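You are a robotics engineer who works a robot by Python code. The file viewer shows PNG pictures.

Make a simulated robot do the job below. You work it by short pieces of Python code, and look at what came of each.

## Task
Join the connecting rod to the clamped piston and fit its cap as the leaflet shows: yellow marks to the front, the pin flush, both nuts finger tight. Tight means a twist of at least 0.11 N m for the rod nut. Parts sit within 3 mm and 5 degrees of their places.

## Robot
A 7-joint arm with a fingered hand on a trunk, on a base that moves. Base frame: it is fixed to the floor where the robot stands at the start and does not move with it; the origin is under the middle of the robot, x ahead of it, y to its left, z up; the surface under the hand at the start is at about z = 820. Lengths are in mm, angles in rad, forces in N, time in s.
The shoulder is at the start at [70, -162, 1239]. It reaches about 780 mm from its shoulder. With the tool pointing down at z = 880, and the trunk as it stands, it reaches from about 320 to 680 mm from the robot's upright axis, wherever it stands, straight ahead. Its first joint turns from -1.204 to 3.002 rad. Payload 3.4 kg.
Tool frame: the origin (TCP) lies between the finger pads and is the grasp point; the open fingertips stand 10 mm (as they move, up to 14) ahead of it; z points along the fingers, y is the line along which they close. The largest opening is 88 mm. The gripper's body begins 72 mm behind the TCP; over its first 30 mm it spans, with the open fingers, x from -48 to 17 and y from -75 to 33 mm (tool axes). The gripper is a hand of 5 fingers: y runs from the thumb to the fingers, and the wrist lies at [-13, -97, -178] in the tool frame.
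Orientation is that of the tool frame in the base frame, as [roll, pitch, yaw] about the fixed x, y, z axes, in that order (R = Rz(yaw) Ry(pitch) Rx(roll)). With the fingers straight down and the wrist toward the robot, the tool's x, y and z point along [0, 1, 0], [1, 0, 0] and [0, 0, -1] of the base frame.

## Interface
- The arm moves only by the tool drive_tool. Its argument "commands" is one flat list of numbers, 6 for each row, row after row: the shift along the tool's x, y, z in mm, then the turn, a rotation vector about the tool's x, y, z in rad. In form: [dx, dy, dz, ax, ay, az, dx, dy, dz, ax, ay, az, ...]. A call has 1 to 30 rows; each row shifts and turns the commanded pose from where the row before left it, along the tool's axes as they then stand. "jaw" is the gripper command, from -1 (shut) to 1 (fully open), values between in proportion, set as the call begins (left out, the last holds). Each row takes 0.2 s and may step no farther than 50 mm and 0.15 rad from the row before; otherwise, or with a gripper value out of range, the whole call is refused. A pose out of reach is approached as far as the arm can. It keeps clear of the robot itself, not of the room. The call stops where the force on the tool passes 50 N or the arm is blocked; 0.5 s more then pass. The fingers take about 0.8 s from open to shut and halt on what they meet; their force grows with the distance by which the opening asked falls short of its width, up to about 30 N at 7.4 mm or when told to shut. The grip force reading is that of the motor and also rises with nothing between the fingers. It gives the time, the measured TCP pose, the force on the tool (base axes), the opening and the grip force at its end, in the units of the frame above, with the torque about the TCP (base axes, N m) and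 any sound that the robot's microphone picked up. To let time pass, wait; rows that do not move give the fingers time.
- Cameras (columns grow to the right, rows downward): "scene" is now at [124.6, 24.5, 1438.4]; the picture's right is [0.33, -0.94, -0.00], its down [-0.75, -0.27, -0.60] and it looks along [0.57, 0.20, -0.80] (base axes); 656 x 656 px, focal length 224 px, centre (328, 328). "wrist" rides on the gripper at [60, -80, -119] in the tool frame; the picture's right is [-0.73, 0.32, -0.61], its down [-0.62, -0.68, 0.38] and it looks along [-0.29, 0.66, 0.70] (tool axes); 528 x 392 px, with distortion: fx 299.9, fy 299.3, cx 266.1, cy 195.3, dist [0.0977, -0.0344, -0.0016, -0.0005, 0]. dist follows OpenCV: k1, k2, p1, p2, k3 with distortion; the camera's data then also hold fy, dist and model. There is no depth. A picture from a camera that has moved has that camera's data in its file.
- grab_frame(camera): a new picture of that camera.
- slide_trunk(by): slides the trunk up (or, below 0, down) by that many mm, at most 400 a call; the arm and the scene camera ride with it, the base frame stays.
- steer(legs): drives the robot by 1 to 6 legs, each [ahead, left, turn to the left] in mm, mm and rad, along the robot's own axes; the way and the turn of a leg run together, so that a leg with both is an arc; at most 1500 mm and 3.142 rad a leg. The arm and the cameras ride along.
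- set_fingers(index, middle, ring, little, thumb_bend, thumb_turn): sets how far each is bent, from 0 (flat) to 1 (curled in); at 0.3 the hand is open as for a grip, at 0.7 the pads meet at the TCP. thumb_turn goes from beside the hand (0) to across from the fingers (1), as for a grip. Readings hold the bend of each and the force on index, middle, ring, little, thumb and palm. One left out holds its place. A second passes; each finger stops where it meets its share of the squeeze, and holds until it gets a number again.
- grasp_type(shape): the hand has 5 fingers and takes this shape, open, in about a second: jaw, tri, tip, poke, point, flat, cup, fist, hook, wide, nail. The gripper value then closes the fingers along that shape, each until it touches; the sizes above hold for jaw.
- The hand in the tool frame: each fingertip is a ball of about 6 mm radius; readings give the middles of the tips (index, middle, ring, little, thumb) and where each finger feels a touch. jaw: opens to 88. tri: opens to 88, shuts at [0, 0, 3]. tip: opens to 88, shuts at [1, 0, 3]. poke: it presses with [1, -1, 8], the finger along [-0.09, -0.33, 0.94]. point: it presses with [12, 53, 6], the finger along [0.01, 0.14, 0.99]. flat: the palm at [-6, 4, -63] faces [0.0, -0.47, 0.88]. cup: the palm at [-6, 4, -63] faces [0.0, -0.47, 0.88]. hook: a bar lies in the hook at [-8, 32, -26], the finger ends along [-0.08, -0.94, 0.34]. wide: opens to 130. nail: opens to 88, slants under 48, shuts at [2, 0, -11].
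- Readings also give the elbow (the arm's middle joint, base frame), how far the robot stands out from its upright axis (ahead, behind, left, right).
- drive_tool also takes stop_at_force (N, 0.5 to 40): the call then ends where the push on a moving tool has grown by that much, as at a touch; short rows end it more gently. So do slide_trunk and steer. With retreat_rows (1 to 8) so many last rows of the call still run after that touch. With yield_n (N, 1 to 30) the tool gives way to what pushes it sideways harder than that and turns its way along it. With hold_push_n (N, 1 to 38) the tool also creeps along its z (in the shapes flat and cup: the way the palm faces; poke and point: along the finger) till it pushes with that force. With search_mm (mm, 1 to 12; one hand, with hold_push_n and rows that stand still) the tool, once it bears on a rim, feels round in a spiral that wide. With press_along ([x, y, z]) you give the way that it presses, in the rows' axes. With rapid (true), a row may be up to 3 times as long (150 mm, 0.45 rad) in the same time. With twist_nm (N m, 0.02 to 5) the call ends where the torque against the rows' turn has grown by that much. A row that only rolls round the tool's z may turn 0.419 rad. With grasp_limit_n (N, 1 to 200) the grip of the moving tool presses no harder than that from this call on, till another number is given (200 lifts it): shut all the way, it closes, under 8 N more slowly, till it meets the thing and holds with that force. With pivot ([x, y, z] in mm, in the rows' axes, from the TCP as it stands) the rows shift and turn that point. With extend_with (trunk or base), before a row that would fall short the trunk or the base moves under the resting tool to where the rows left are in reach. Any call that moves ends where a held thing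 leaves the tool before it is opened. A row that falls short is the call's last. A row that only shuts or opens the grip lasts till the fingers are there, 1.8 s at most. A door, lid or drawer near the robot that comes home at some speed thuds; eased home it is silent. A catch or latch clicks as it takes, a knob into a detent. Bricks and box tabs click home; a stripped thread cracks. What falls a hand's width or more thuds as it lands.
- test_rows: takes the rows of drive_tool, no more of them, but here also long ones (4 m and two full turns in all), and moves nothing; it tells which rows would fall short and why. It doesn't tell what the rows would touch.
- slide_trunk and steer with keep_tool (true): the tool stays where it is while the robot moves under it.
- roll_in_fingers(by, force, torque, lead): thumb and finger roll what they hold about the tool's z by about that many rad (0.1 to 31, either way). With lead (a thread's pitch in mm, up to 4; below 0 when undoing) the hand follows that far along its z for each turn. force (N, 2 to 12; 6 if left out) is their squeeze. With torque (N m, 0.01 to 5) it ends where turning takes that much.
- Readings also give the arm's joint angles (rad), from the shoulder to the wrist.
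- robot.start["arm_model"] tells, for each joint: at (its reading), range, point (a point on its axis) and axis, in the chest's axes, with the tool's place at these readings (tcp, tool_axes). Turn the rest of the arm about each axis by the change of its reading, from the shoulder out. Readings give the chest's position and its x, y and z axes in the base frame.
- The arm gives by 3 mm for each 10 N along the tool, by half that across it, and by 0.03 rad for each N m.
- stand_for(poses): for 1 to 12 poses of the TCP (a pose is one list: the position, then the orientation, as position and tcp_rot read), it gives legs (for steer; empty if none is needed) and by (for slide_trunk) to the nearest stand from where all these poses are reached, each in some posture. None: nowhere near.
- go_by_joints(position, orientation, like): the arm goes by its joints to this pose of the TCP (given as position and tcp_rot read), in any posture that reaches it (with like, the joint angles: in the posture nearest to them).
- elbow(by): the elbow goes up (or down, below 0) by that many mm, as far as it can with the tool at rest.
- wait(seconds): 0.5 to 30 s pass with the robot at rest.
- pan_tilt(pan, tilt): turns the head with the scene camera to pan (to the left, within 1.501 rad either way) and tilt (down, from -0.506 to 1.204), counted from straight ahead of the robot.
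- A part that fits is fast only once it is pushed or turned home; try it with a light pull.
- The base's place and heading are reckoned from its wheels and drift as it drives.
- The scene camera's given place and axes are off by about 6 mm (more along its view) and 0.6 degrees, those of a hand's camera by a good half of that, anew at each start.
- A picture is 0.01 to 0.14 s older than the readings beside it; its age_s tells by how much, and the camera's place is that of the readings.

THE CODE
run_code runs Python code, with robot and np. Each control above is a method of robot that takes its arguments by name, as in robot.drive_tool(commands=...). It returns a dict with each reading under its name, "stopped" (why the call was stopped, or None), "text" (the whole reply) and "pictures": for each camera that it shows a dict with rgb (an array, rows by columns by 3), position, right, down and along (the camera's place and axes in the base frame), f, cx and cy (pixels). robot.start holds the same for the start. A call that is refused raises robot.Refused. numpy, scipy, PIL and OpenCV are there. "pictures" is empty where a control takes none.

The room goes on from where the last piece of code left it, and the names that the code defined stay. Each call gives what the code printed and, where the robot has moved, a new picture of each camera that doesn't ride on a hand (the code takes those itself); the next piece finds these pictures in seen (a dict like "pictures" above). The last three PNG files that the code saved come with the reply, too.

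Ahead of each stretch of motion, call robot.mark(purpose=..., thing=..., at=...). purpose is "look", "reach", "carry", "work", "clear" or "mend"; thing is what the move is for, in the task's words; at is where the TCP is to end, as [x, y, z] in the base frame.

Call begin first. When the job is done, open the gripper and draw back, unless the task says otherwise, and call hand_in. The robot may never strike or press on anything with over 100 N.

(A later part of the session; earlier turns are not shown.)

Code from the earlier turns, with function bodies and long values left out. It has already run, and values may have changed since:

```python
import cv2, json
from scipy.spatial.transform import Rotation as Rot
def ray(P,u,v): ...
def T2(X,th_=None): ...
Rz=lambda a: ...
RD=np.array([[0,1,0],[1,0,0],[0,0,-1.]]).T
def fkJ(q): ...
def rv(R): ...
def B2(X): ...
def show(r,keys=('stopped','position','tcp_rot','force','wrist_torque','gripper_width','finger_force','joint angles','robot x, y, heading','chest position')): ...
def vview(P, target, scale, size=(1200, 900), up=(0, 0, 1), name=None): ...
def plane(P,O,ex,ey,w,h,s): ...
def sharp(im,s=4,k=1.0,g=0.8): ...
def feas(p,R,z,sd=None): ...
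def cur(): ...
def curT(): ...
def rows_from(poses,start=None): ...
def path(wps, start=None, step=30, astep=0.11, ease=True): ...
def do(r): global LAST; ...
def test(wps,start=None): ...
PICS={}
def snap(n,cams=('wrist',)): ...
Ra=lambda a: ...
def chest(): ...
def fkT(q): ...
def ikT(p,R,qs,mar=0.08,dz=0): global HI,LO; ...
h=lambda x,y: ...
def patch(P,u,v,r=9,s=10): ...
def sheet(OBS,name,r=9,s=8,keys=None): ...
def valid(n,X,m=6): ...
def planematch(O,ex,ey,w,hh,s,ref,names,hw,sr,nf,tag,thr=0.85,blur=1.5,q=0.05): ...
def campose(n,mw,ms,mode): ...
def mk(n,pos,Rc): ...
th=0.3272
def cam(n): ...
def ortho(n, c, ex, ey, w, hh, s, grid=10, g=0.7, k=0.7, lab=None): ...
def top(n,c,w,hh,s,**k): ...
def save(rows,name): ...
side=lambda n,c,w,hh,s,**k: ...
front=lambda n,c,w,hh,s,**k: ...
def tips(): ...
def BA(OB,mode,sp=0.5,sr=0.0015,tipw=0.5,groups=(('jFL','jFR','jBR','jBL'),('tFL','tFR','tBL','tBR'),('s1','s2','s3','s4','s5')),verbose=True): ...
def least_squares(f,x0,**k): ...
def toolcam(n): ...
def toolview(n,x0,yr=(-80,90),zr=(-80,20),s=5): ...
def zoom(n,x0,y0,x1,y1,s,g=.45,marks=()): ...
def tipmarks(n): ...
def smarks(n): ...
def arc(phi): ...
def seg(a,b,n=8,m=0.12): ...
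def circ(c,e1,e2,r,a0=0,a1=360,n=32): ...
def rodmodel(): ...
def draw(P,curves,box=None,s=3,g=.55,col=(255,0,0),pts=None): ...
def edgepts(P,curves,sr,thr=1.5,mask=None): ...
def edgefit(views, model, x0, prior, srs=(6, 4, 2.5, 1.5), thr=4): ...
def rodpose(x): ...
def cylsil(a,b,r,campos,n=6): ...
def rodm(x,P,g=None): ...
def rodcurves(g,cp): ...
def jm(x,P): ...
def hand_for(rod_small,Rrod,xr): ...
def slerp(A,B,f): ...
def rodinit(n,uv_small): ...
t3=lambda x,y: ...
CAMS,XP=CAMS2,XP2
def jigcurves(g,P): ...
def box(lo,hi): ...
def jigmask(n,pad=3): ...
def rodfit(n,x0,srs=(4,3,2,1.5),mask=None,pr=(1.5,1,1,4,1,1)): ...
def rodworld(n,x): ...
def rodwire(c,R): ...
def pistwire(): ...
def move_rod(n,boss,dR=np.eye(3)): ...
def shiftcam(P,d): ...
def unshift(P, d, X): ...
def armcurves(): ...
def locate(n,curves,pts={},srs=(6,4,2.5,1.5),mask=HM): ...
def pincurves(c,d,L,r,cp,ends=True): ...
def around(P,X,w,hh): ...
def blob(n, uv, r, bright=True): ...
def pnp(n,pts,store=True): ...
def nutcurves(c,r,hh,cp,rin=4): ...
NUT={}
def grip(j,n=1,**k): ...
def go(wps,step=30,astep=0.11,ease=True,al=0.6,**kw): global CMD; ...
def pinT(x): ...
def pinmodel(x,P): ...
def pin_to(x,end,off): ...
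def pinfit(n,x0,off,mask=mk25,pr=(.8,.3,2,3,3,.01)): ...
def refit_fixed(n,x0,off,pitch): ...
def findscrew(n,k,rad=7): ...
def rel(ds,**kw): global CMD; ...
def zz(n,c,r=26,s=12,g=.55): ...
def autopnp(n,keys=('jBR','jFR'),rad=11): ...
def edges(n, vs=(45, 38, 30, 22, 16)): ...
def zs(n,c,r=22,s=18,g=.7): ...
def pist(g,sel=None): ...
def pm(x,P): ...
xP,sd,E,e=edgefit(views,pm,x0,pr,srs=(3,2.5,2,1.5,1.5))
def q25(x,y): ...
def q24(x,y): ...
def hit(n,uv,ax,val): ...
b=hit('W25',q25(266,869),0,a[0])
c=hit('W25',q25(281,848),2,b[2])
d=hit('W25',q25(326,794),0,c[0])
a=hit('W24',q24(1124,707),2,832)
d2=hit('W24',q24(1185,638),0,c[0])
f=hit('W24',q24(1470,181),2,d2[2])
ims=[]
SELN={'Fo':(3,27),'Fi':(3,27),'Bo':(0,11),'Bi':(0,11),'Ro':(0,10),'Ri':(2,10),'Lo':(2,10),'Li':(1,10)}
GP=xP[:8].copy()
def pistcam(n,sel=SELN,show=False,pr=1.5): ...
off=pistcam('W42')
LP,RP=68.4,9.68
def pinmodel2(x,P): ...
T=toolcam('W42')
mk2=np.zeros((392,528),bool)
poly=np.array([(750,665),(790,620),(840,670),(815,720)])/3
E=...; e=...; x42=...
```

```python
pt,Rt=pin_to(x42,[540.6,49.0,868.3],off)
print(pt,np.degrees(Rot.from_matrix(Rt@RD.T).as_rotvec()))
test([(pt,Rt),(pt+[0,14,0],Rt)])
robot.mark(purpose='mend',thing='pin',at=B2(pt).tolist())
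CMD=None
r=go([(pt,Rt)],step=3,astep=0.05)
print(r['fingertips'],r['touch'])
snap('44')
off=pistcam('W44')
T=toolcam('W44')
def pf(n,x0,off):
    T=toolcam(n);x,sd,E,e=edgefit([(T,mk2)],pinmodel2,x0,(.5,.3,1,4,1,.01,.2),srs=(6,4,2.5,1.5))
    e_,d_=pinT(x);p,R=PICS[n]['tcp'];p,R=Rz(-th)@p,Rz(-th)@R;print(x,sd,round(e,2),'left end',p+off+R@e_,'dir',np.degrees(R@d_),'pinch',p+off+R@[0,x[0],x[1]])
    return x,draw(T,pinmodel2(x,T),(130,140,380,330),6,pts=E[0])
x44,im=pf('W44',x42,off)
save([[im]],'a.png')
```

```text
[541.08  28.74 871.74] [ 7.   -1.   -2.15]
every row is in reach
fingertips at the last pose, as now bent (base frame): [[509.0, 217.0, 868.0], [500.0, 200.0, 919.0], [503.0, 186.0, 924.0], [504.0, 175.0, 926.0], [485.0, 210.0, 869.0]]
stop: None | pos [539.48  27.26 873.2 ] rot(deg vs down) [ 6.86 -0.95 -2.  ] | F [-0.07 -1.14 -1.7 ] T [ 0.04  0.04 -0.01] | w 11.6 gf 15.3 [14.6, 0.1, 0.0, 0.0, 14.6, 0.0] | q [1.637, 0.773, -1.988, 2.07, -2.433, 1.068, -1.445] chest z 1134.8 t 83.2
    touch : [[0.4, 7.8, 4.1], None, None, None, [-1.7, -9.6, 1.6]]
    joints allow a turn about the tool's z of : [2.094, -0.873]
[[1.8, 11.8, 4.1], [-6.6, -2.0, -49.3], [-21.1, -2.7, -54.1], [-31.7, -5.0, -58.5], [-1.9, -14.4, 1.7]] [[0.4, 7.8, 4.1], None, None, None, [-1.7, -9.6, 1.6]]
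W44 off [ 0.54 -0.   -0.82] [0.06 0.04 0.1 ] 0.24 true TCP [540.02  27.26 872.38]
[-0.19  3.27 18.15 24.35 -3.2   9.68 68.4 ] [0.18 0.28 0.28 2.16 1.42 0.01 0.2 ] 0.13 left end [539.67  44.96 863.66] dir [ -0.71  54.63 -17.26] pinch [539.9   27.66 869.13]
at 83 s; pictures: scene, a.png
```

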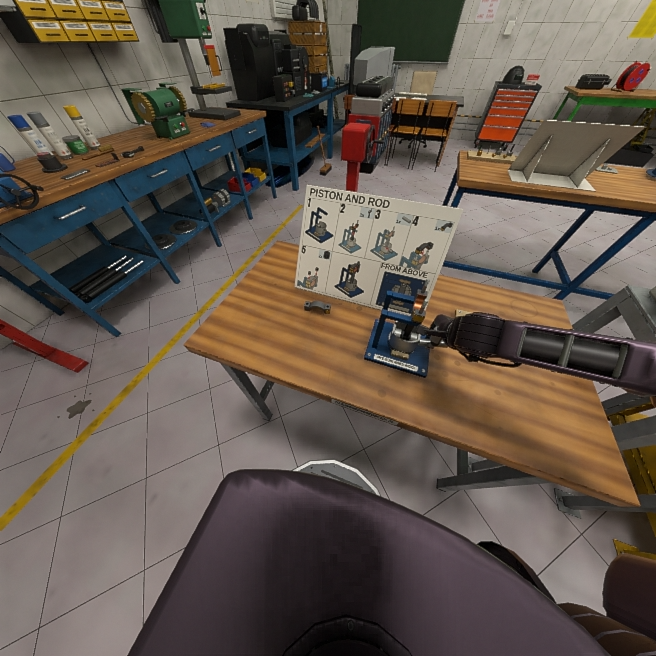

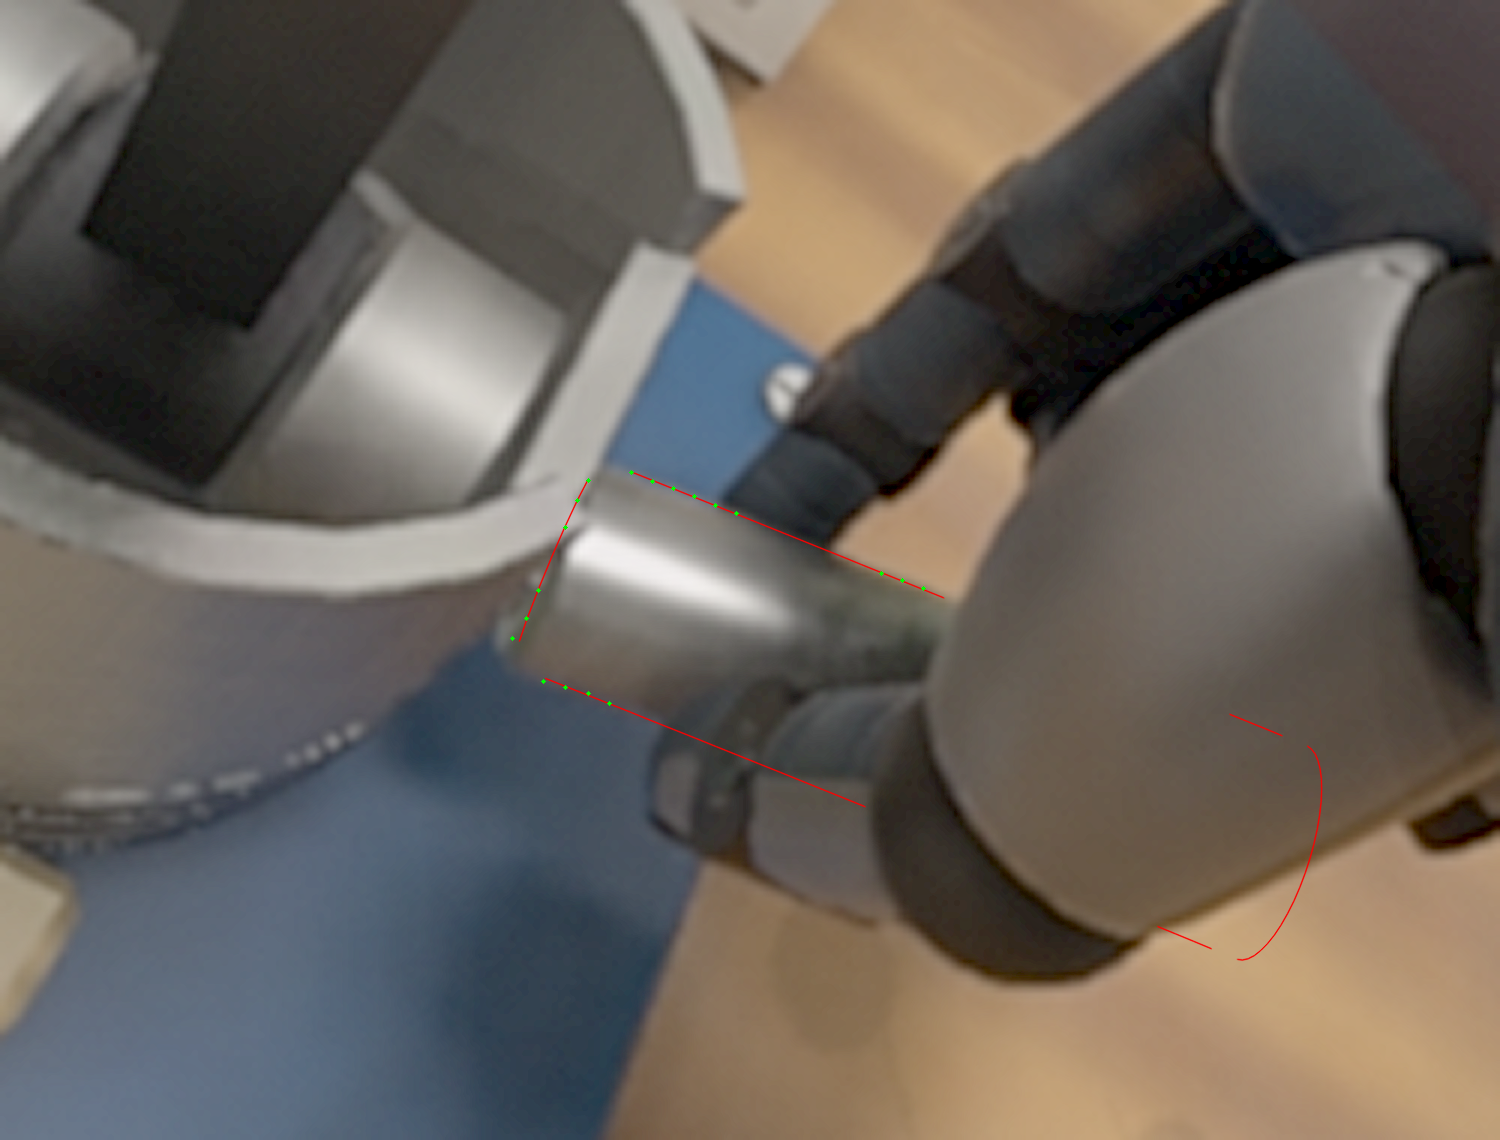

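```python
snap('45',('wrist','scene'))
print(np.abs(PICS['W45']['rgb'].astype(int)-PICS['W44']['rgb'].astype(int)).mean())
save([[zoom('W45',0,0,528,392,3)]],'a.png')
save([[zoom('S45',385,300,475,375,16,.6)]],'b.png')
```

```text
1.3006226164708308
at 83 s; pictures: a.png, b.png
```

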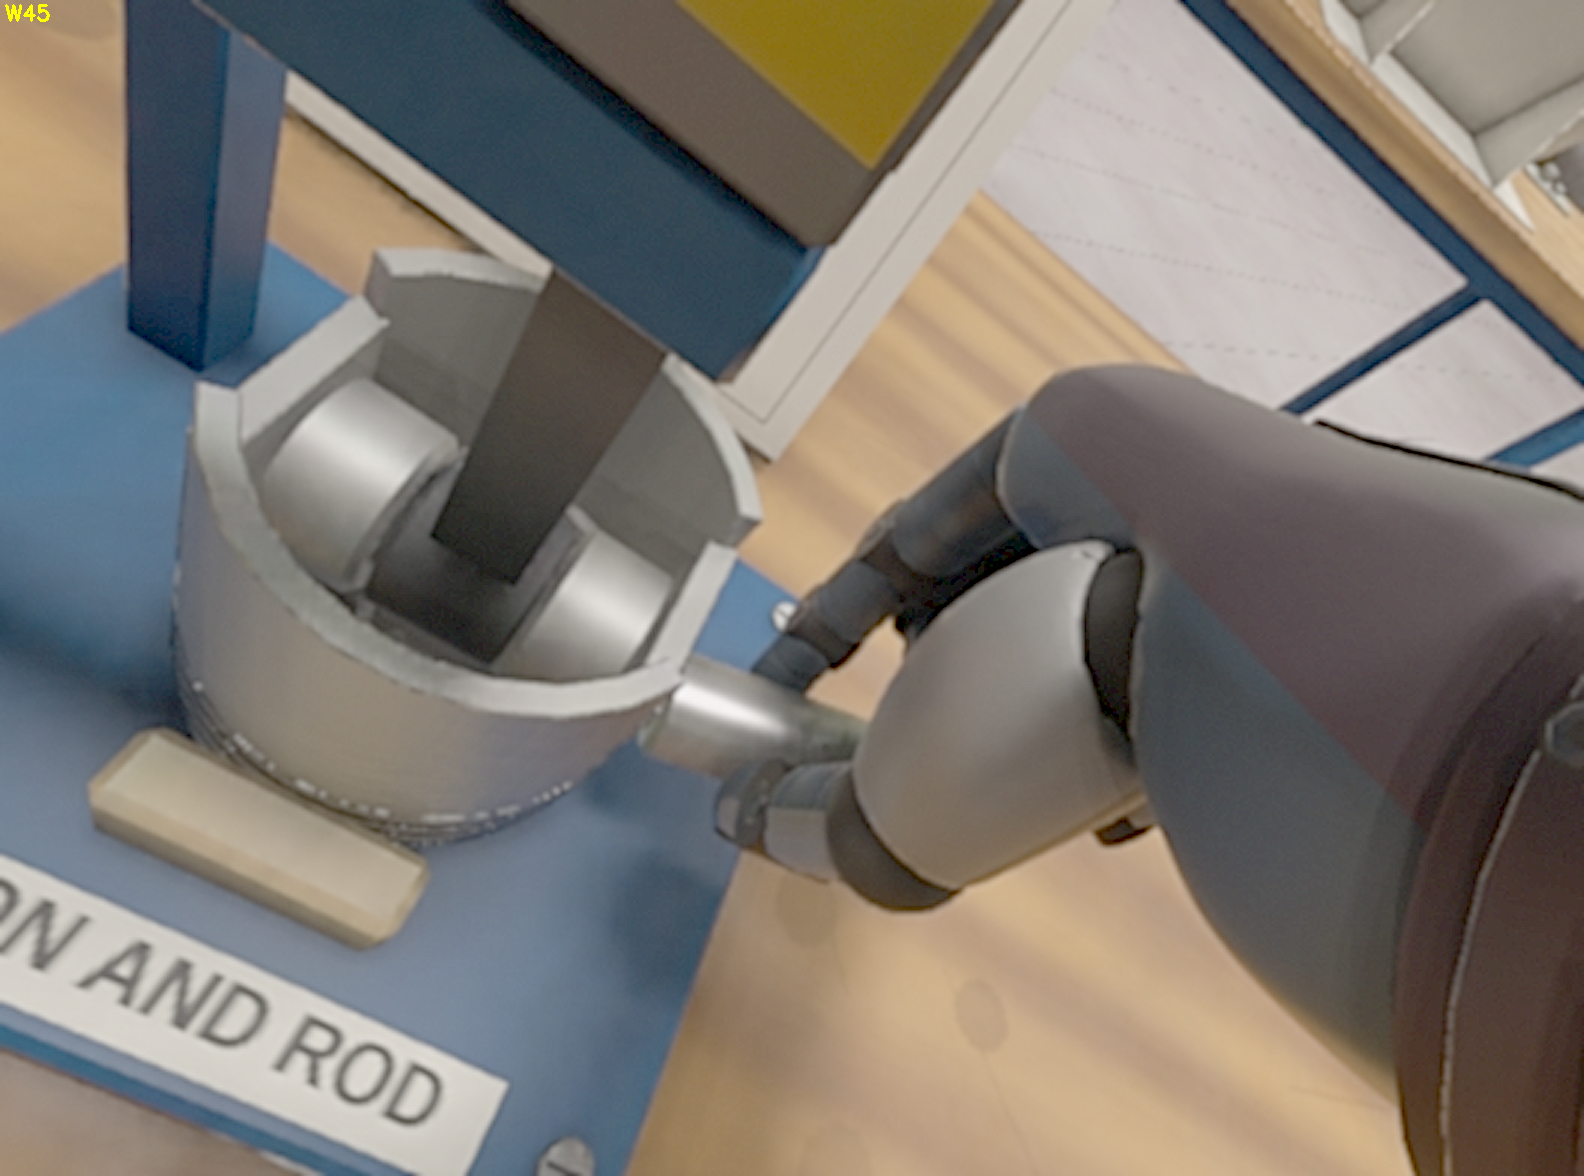

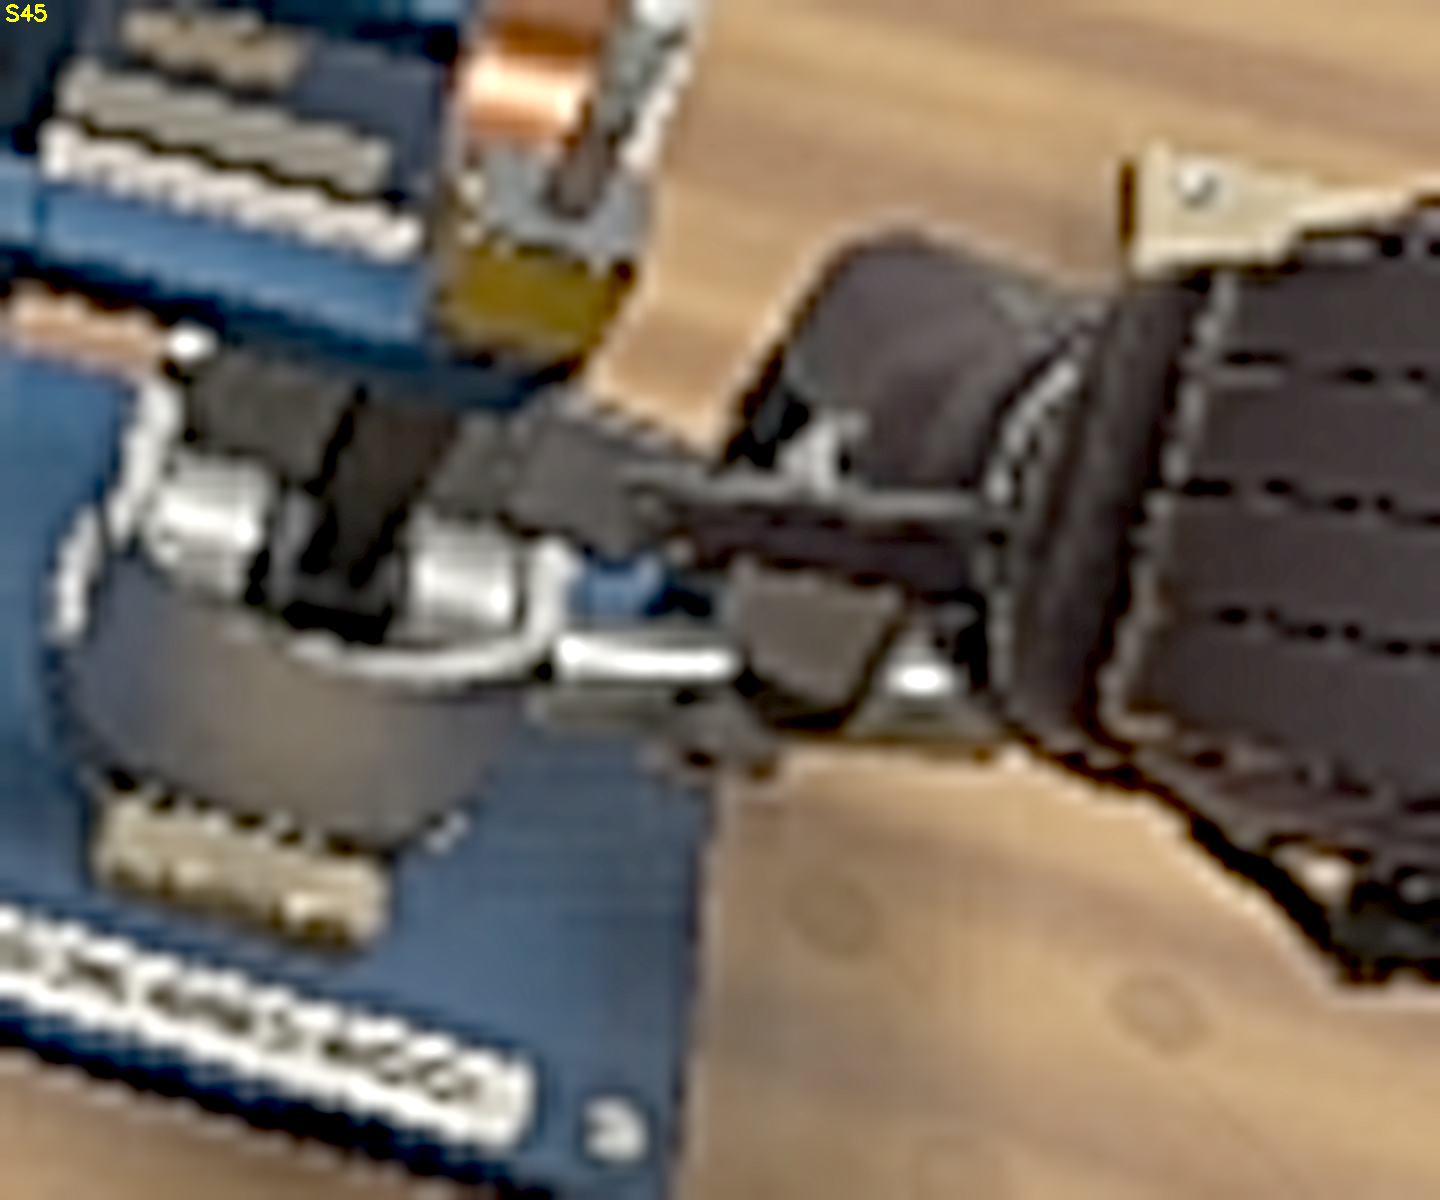

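```python
off=pistcam('W45')
T=toolcam('W45')
for pit in (0,7,14):
    x,sd,E,e=edgefit([(T,mk2)],pinmodel2,[-0.1,3.3,19.5,pit,-13,RP,LP],(.5,.3,1.5,.01,5,.01,.2),srs=(5,4,2.5,1.5))
    e_,d_=pinT(x);p,R=curT();print(x,round(e,2),'left end',p+off+R@e_,'dir',np.degrees(R@d_),'pinch',p+off+R@[0,x[0],x[1]])
    if pit==7: x45=x;im=draw(T,pinmodel2(x,T),(195,200,300,275),9,pts=E[0])
save([[im,zoom('W45',195,200,300,275,9,.6)]],'a.png')
save([[top('W45',(540,35,835),90,80,10),top('W42',(540,35,835),90,80,10)]],'b.png')
```

```text
W45 off [ 0.54 -0.   -0.82] [0.06 0.04 0.1 ] 0.24 true TCP [540.02  27.26 872.38]
[  0.03   3.55  20.07   0.   -17.75   9.68  68.4 ] 0.32 left end [534.65  46.86 871.06] dir [-15.62  54.77   6.28] pinch [540.12  27.68 868.86]
[  0.01   3.49  19.98   7.   -13.98   9.68  68.4 ] 0.13 left end [536.    47.22 868.74] dir [-11.73  56.08  -0.52] pinch [540.1   27.67 868.92]
[ -0.03   3.43  20.26  14.   -10.13   9.68  68.4 ] 0.15 left end [537.35  47.58 866.38] dir [-7.66 56.3  -7.35] pinch [540.06  27.67 868.98]
at 83 s; pictures: a.png, b.png
```

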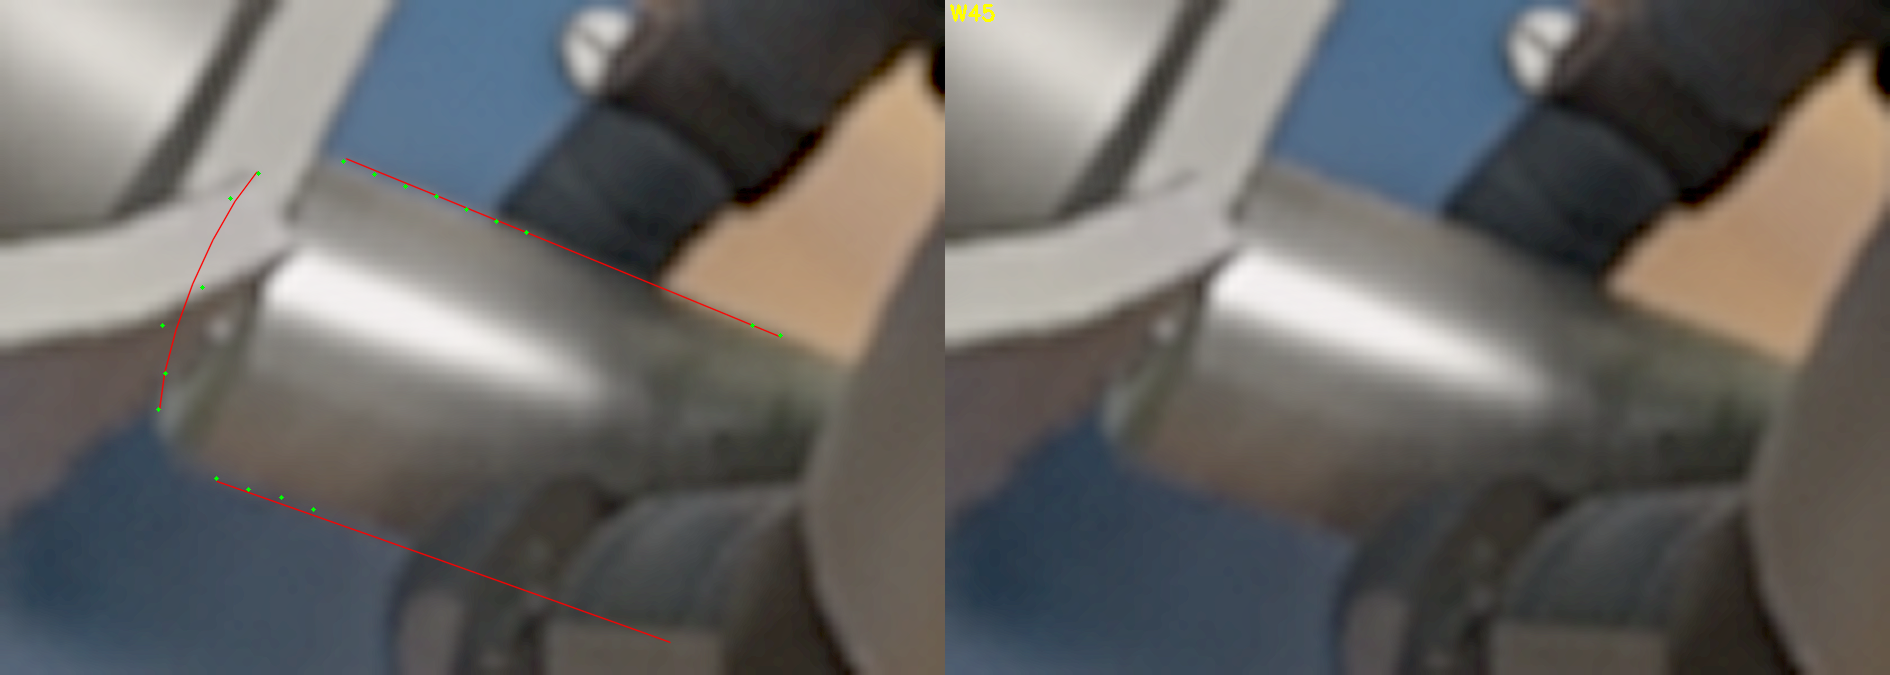

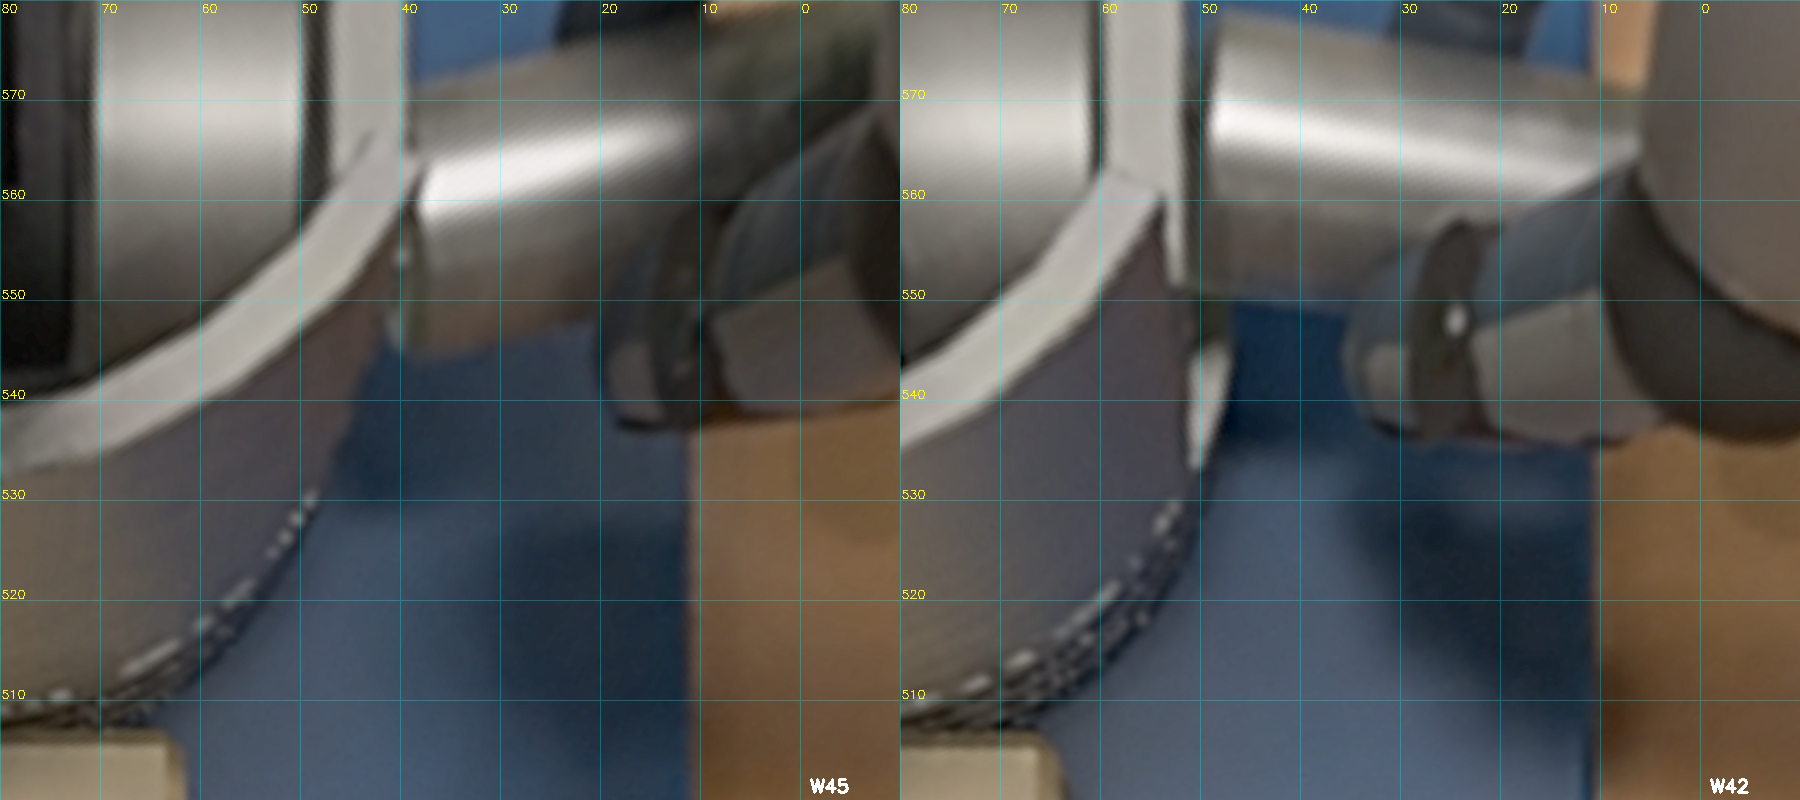

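```python
p,R=curT()
robot.mark(purpose='carry',thing='pin',at=B2(p+[0.5,0.7,-0.5]).tolist())
r=rel([(0.5,0.7,-0.5)]+[(0,0,0)]*5)
print(T2(r['mean force']),r['fingertips'],r['touch'])
snap('46')
off=pistcam('W46')
def pf2(n,x0,off,pits=(7,)):
    T=toolcam(n)
    def m(x,P): M=pinmodel2(x,P);return M[:4]+M[5:]
    for pit in pits:
        x0=np.array(x0,float);x0[3]=pit
        x,sd,E,e=edgefit([(T,mk2)],m,x0,(.5,.2,.3,.01,6,.01,.05),srs=(6,4,2.5,1.5))
        e_,d_=pinT(x);p,R=PICS[n]['tcp'];p,R=Rz(-th)@p,Rz(-th)@R;print(x,round(e,2),'left end',p+off+R@e_,'dir',np.degrees(R@d_),'pinch',p+off+R@[0,x[0],x[1]])
    return x,draw(T,pinmodel2(x,T),(130,140,380,330),6,pts=E[0])
x46,im=pf2('W46',[0,3.3,20.3,7,-9,RP,LP],off)
save([[im]],'a.png')
save([[top('W46',(540,35,835),90,80,10),top('W45',(540,35,835),90,80,10)]],'b.png')
```

```text
stop: None | pos [541.13  28.07 872.1 ] rot(deg vs down) [ 6.98 -0.95 -2.  ] | F [ 0.35  0.41 -1.2 ] T [0.03 0.01 0.02] | w 11.7 gf 15.1 [14.5, 0.0, 0.0, 0.0, 14.5, 0.1] | q [1.634, 0.771, -1.988, 2.066, -2.435, 1.066, -1.445] chest z 1134.8 t 84.5
    mean force : [-0.24, 0.23, -1.02]
    touch : [[2.2, 8.0, 4.2], None, None, None, [-0.1, -9.9, 2.1]]
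    joints allow a turn about the tool's z of : [2.094, -0.873]
[-0.15  0.29 -1.02] [[1.8, 11.8, 4.1], [-6.6, -2.0, -49.3], [-21.1, -2.7, -54.1], [-31.7, -5.0, -58.5], [0.2, -13.8, 2.4]] [[2.2, 8.0, 4.2], None, None, None, [-0.1, -9.9, 2.1]]
W46 off [-0.52 -0.59 -0.66] [0.06 0.04 0.1 ] 0.28 true TCP [540.62  27.48 871.44]
[ 0.05  3.4  20.3   7.   -7.58  9.68 68.4 ] 0.18 left end [538.79  48.1  868.01] dir [-5.47 57.03 -0.18] pinch [540.73  27.89 868.07]
at 85 s; pictures: scene, a.png, b.png
```

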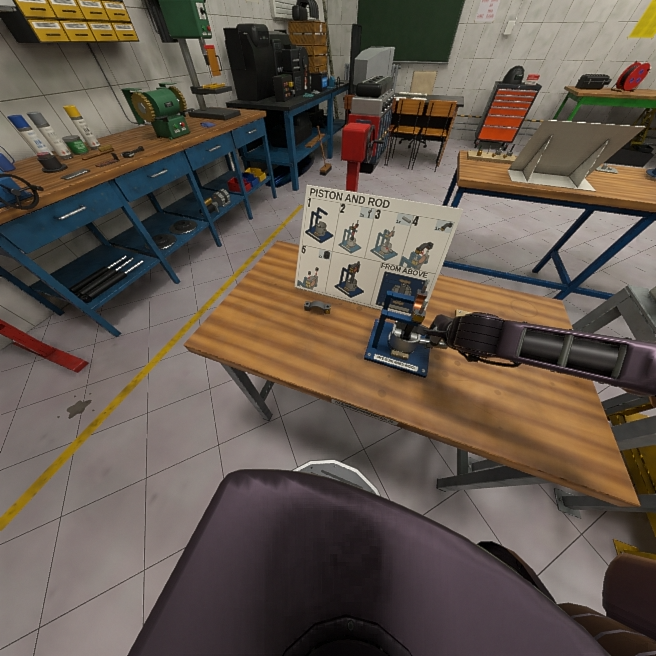

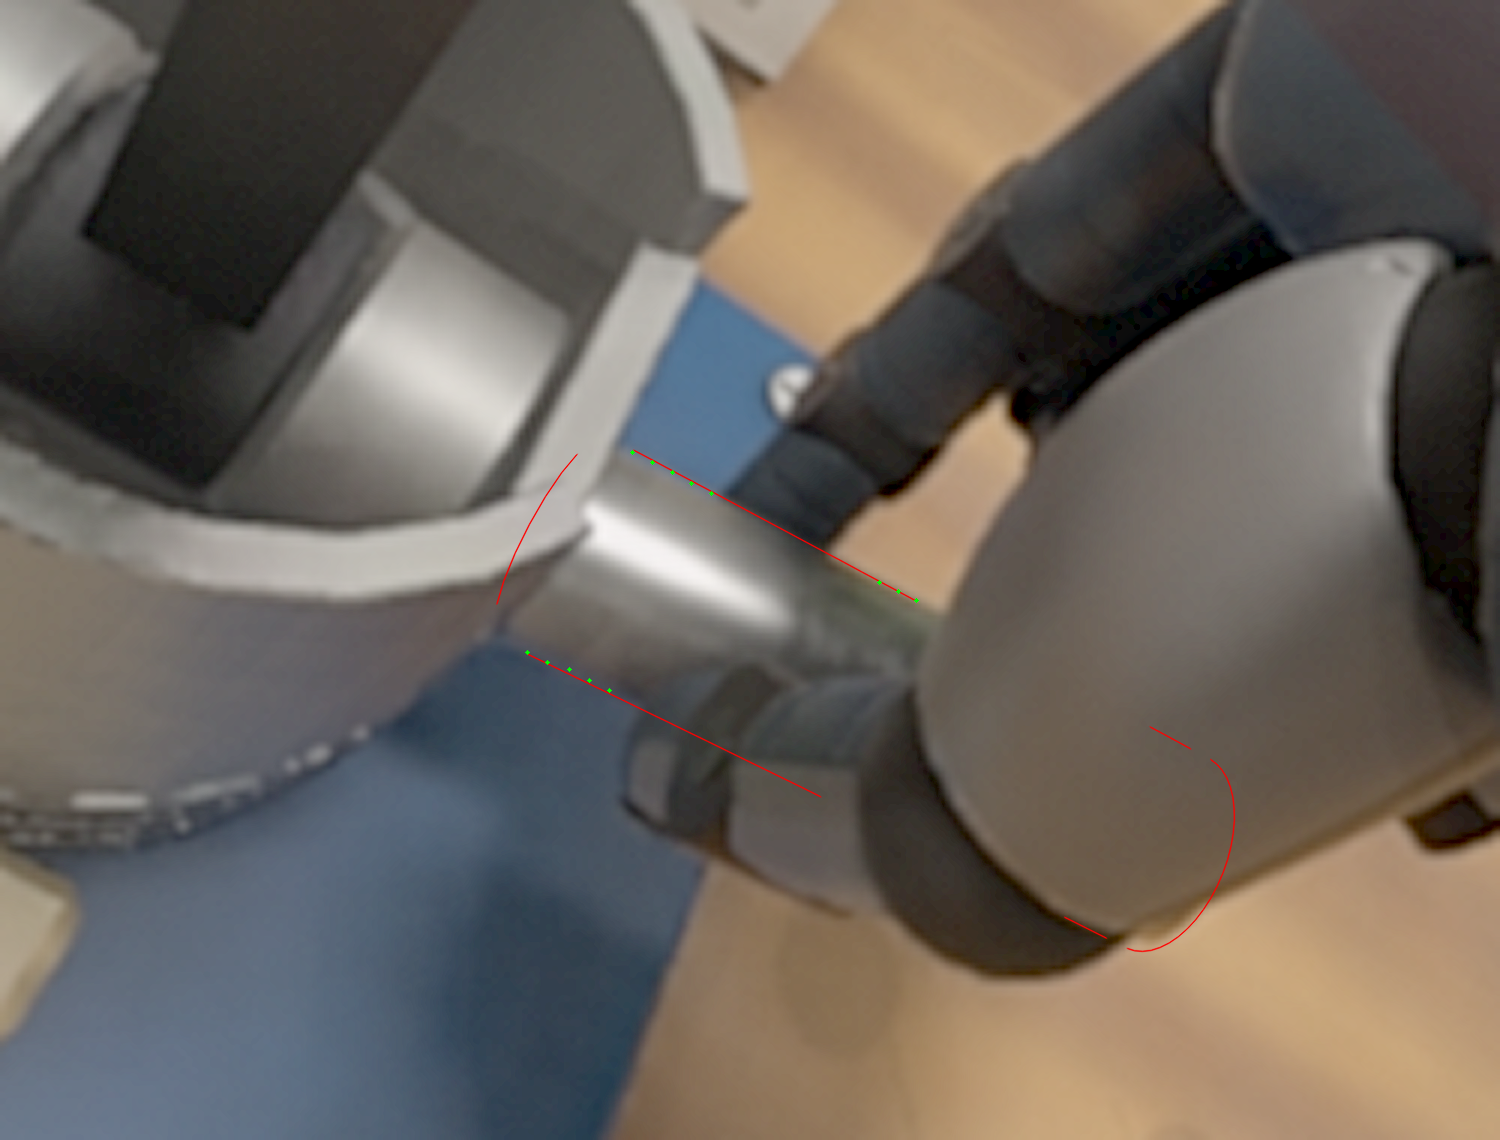

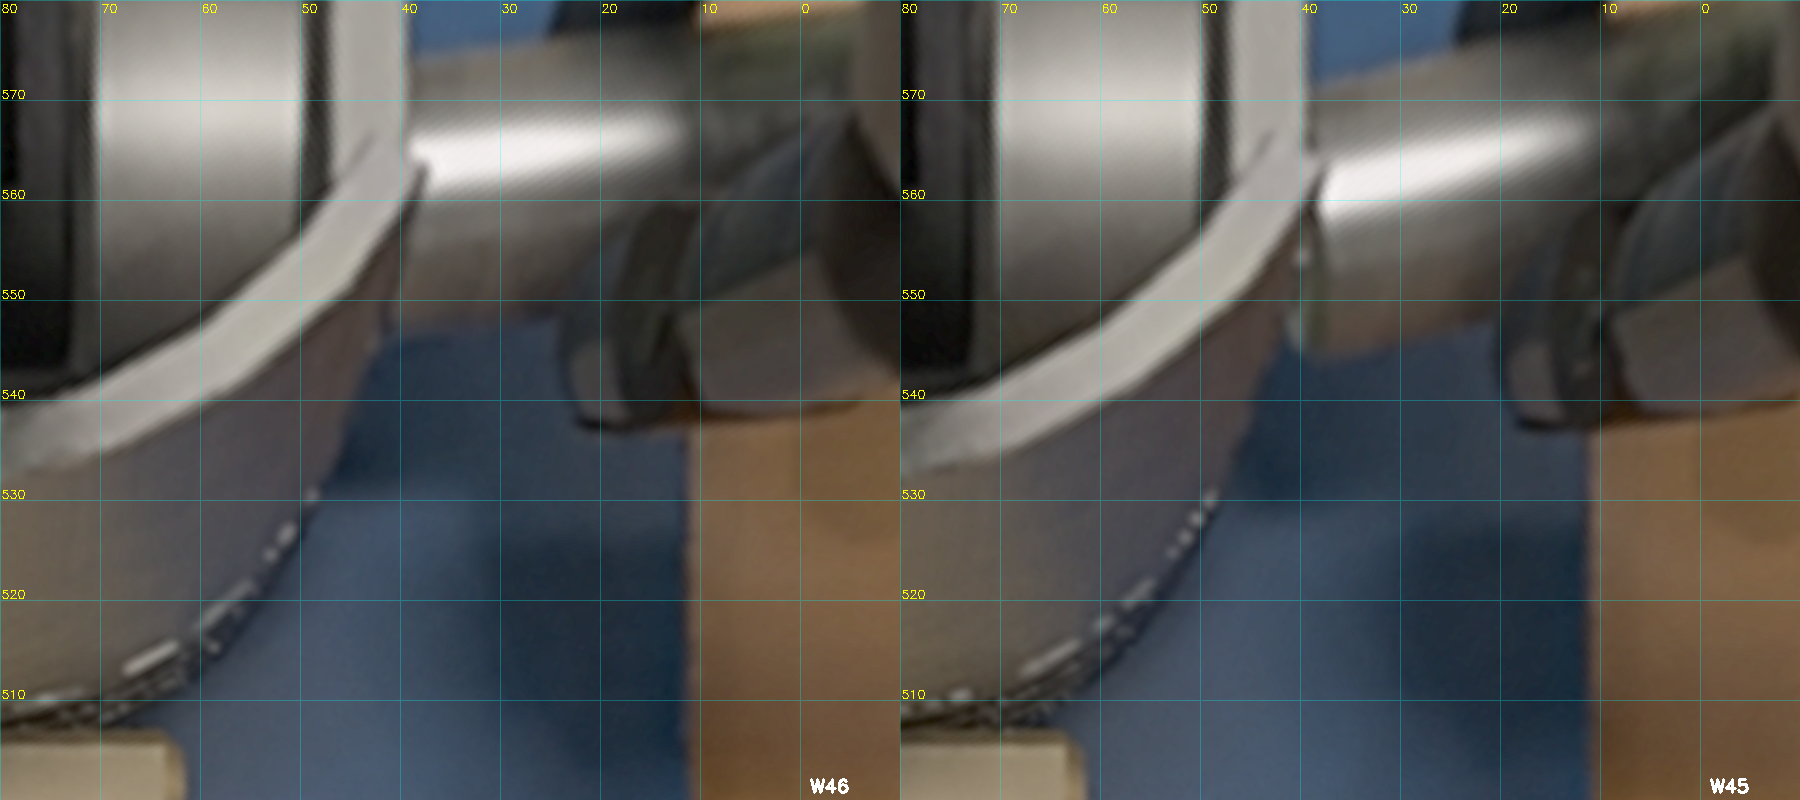

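```python
p,R=curT()
robot.mark(purpose='work',thing='pin',at=B2(p+[0.6,11,0.3]).tolist())
r=rel([(1.0,0.7,0.4),(0,1,0),(0,1,0),(0,1.2,0),(0,1.5,0),(-0.4,2,0),(-0.4,2,0),(0,2,0),(0,0,0),(0,0,0)],stop_at_force=5)
print(T2(r.get('mean force',r['force'])),r['fingertips'],r['touch'])
snap('47',('wrist','scene'))
off=pistcam('W47')
x47,im=pf2('W47',[0,3.3,20.3,7,-4,RP,LP],off)
save([[im]],'a.png')
save([[top('W47',(540,35,835),90,80,10),zoom('S47',395,310,475,390,10,.6)]],'b.png')
```

```text
stop: None | pos [541.03  38.67 872.4 ] rot(deg vs down) [ 6.86 -0.95 -1.88] | F [-0.95  0.32 -1.8 ] T [0.04 0.02 0.05] | w 11.6 gf 14.5 [13.0, 0.0, 0.0, 0.0, 14.1, 0.0] | q [1.627, 0.735, -1.977, 2.059, -2.433, 1.087, -1.426] chest z 1134.8 t 87.1
    mean force : [-1.14, -0.42, -1.37]
    touch : [[0.5, 7.5, 2.6], None, None, None, [1.5, -10.8, 2.1]]
    joints allow a turn about the tool's z of : [2.094, -0.873]
[-1.21 -0.03 -1.37] [[0.2, 10.8, 2.2], [-6.6, -2.0, -49.3], [-21.1, -2.7, -54.1], [-31.7, -5.0, -58.5], [2.7, -15.4, 1.7]] [[0.5, 7.5, 2.6], None, None, None, [1.5, -10.8, 2.1]]
W47 off [-0.19  1.06 -0.78] [0.07 0.04 0.11] 0.34 true TCP [540.84  39.73 871.62]
[-1.35  3.36 22.81  7.   -0.26  9.68 68.4 ] 0.15 left end [540.22  62.98 868.21] dir [ 1.68 57.27 -0.13] pinch [539.55  40.18 868.26]
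at 87 s; pictures: scene, a.png, b.png
```

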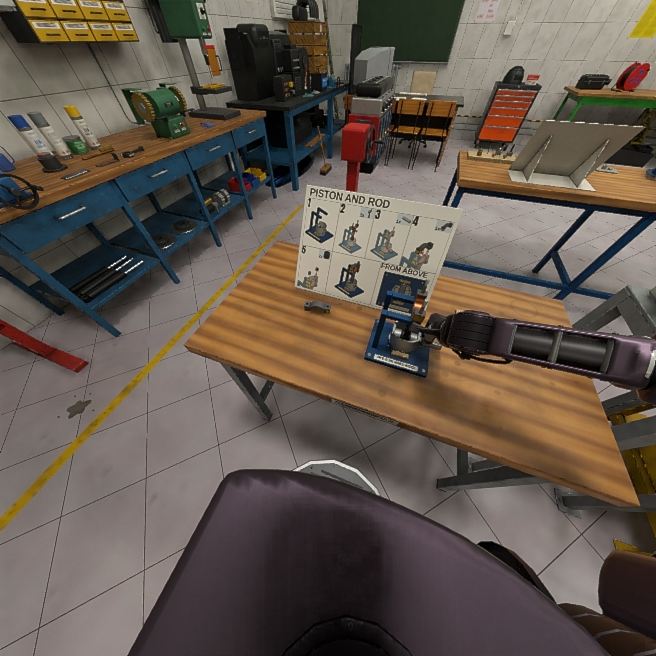

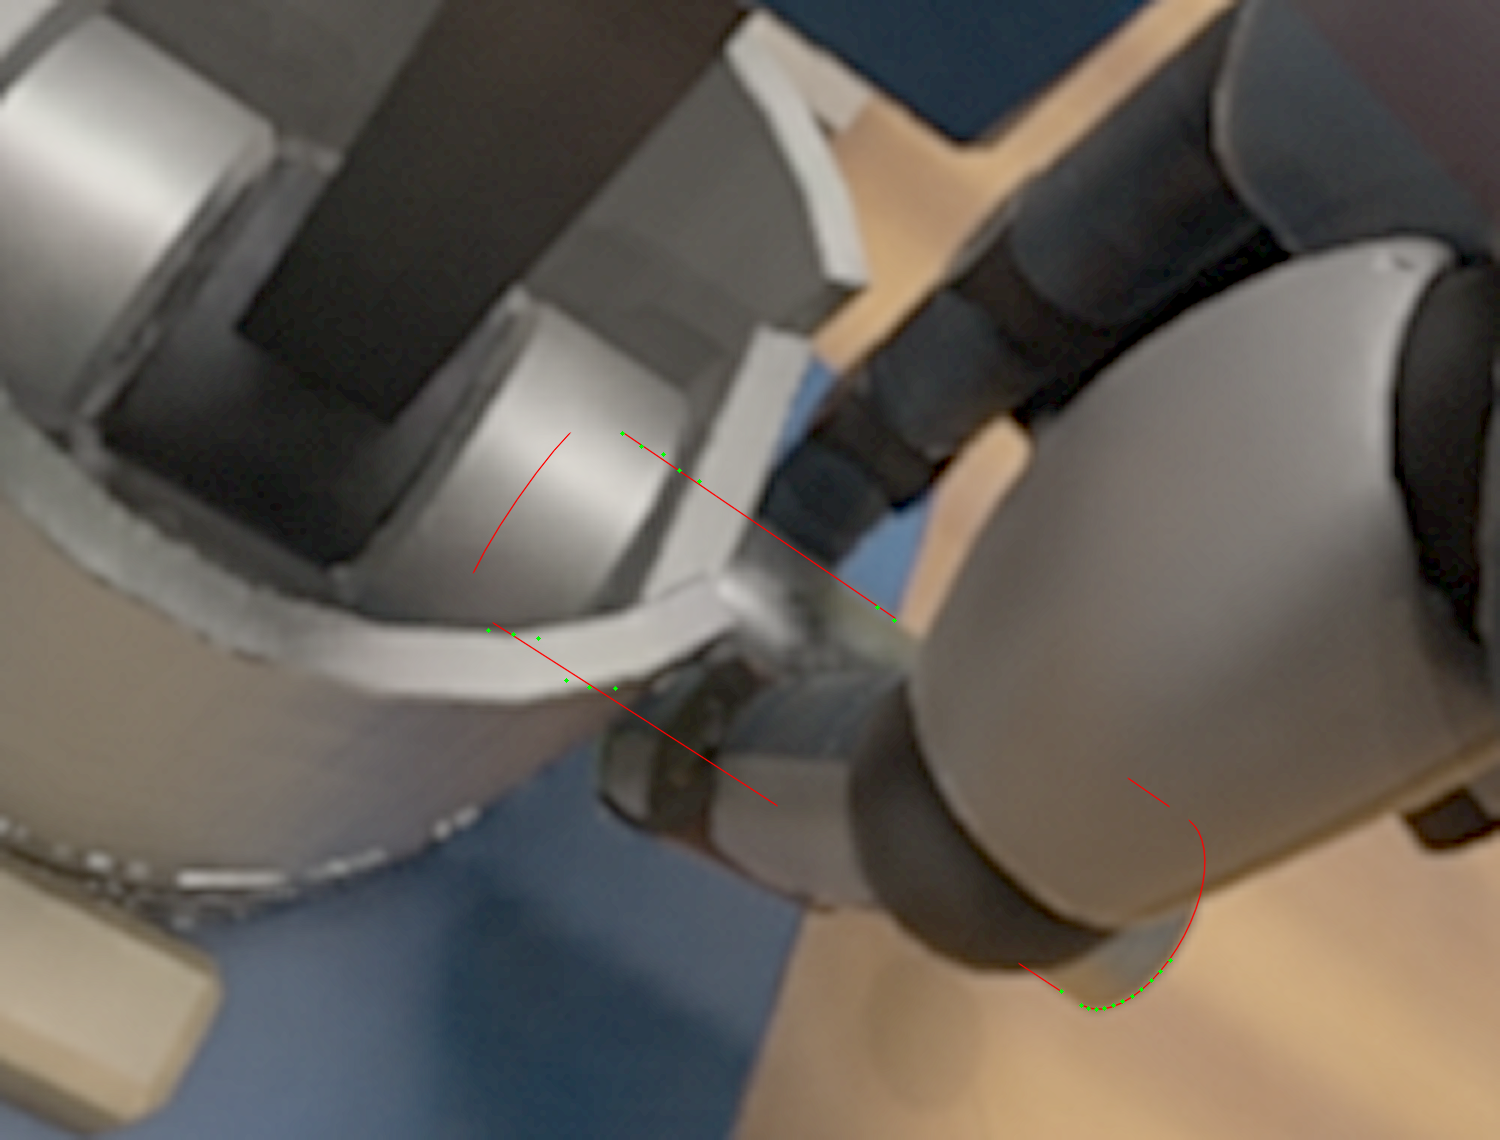

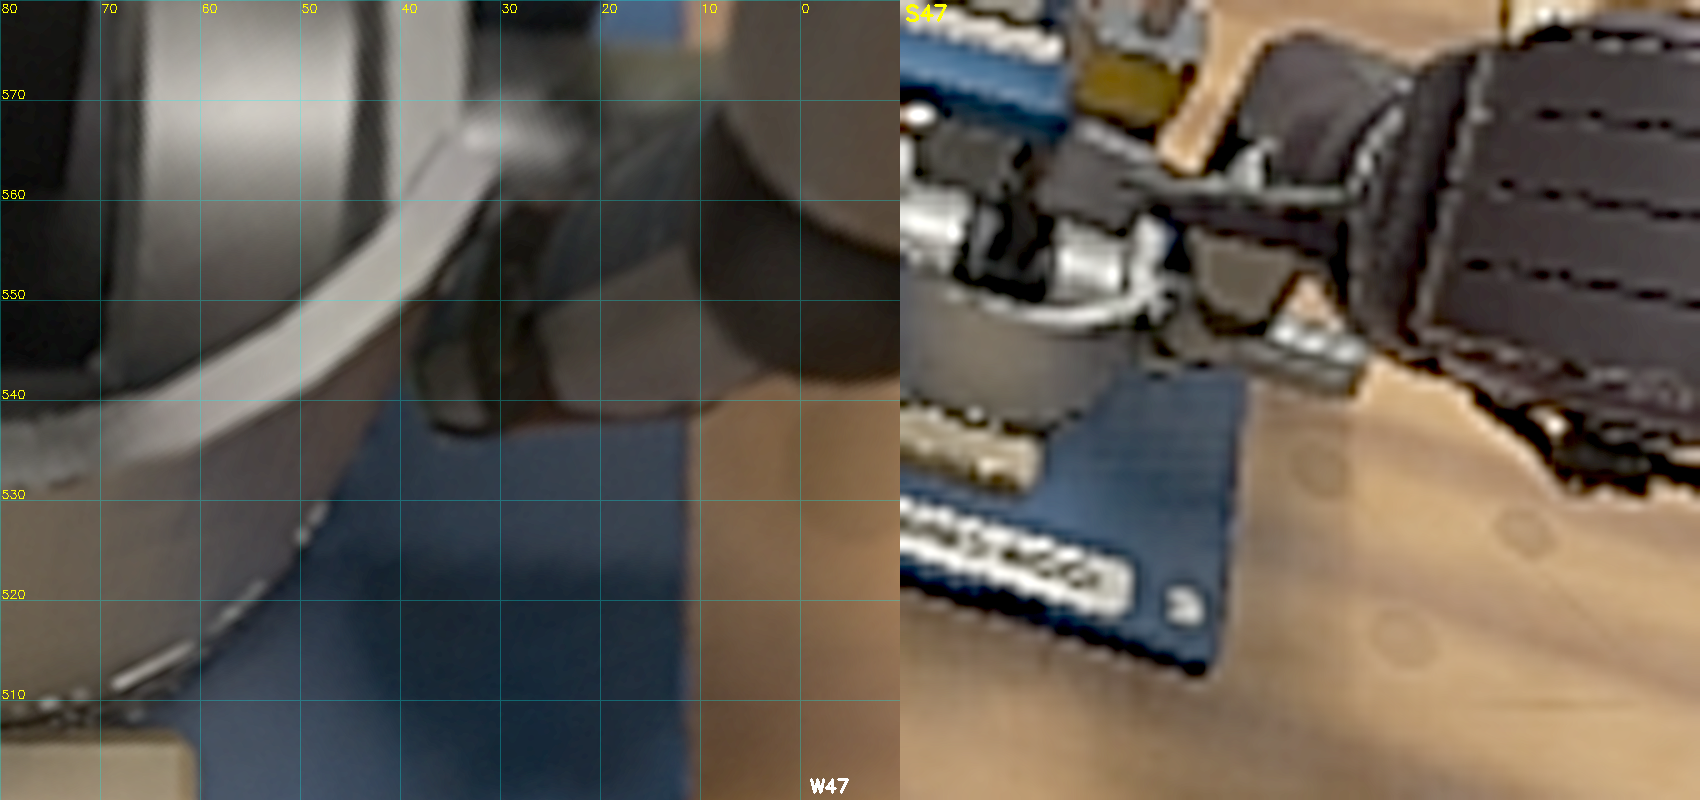

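```python
p,R=curT()
Rp=Ra(30)
pb=np.array([541.1,-22,870.7])-off
w=[(p+[0,-25,0.0],slerp(R,Rp,0.25)),(pb,Rp)]
test(w+[(np.array([541.1,44,870.7]),Rp)])
robot.mark(purpose='clear',thing='pin',at=B2(pb).tolist())
rows=[0.]*12+rows_from(path(w,(p,R),14,0.11,True),(p,R))
r=do(robot.drive_tool(commands=rows,jaw=-0.25));CMD=(pb,Rp)
print(r['fingertips'])
snap('48',('wrist','scene'))
save([[zoom('W48',0,0,528,392,3)]],'a.png')
```

```text
every row is in reach
fingertips at the last pose, as now bent (base frame): [[508.0, 221.0, 867.0], [506.0, 187.0, 909.0], [510.0, 172.0, 907.0], [512.0, 162.0, 905.0], [483.0, 214.0, 869.0]]
stop: None | pos [541.58 -22.87 871.4 ] rot(deg vs down) [30.14  0.1  -0.13] | F [-0.57  0.51 -0.1 ] T [ 0.01 -0.    0.  ] | w 34.1 gf 0.1 [0.0, 0.1, 0.0, 0.0, 0.0, 0.0] | q [1.58, 1.08, -2.011, 1.963, -2.302, 0.456, -1.628] chest z 1134.9 t 89.8
    joints allow a turn about the tool's z of : [2.443, -1.92]
[[-0.2, 22.9, 2.8], [-7.4, -4.0, -39.9], [-20.5, -5.4, -46.9], [-31.1, -7.0, -52.0], [0.7, -23.2, 1.5]]
at 90 s; pictures: scene, a.png
```

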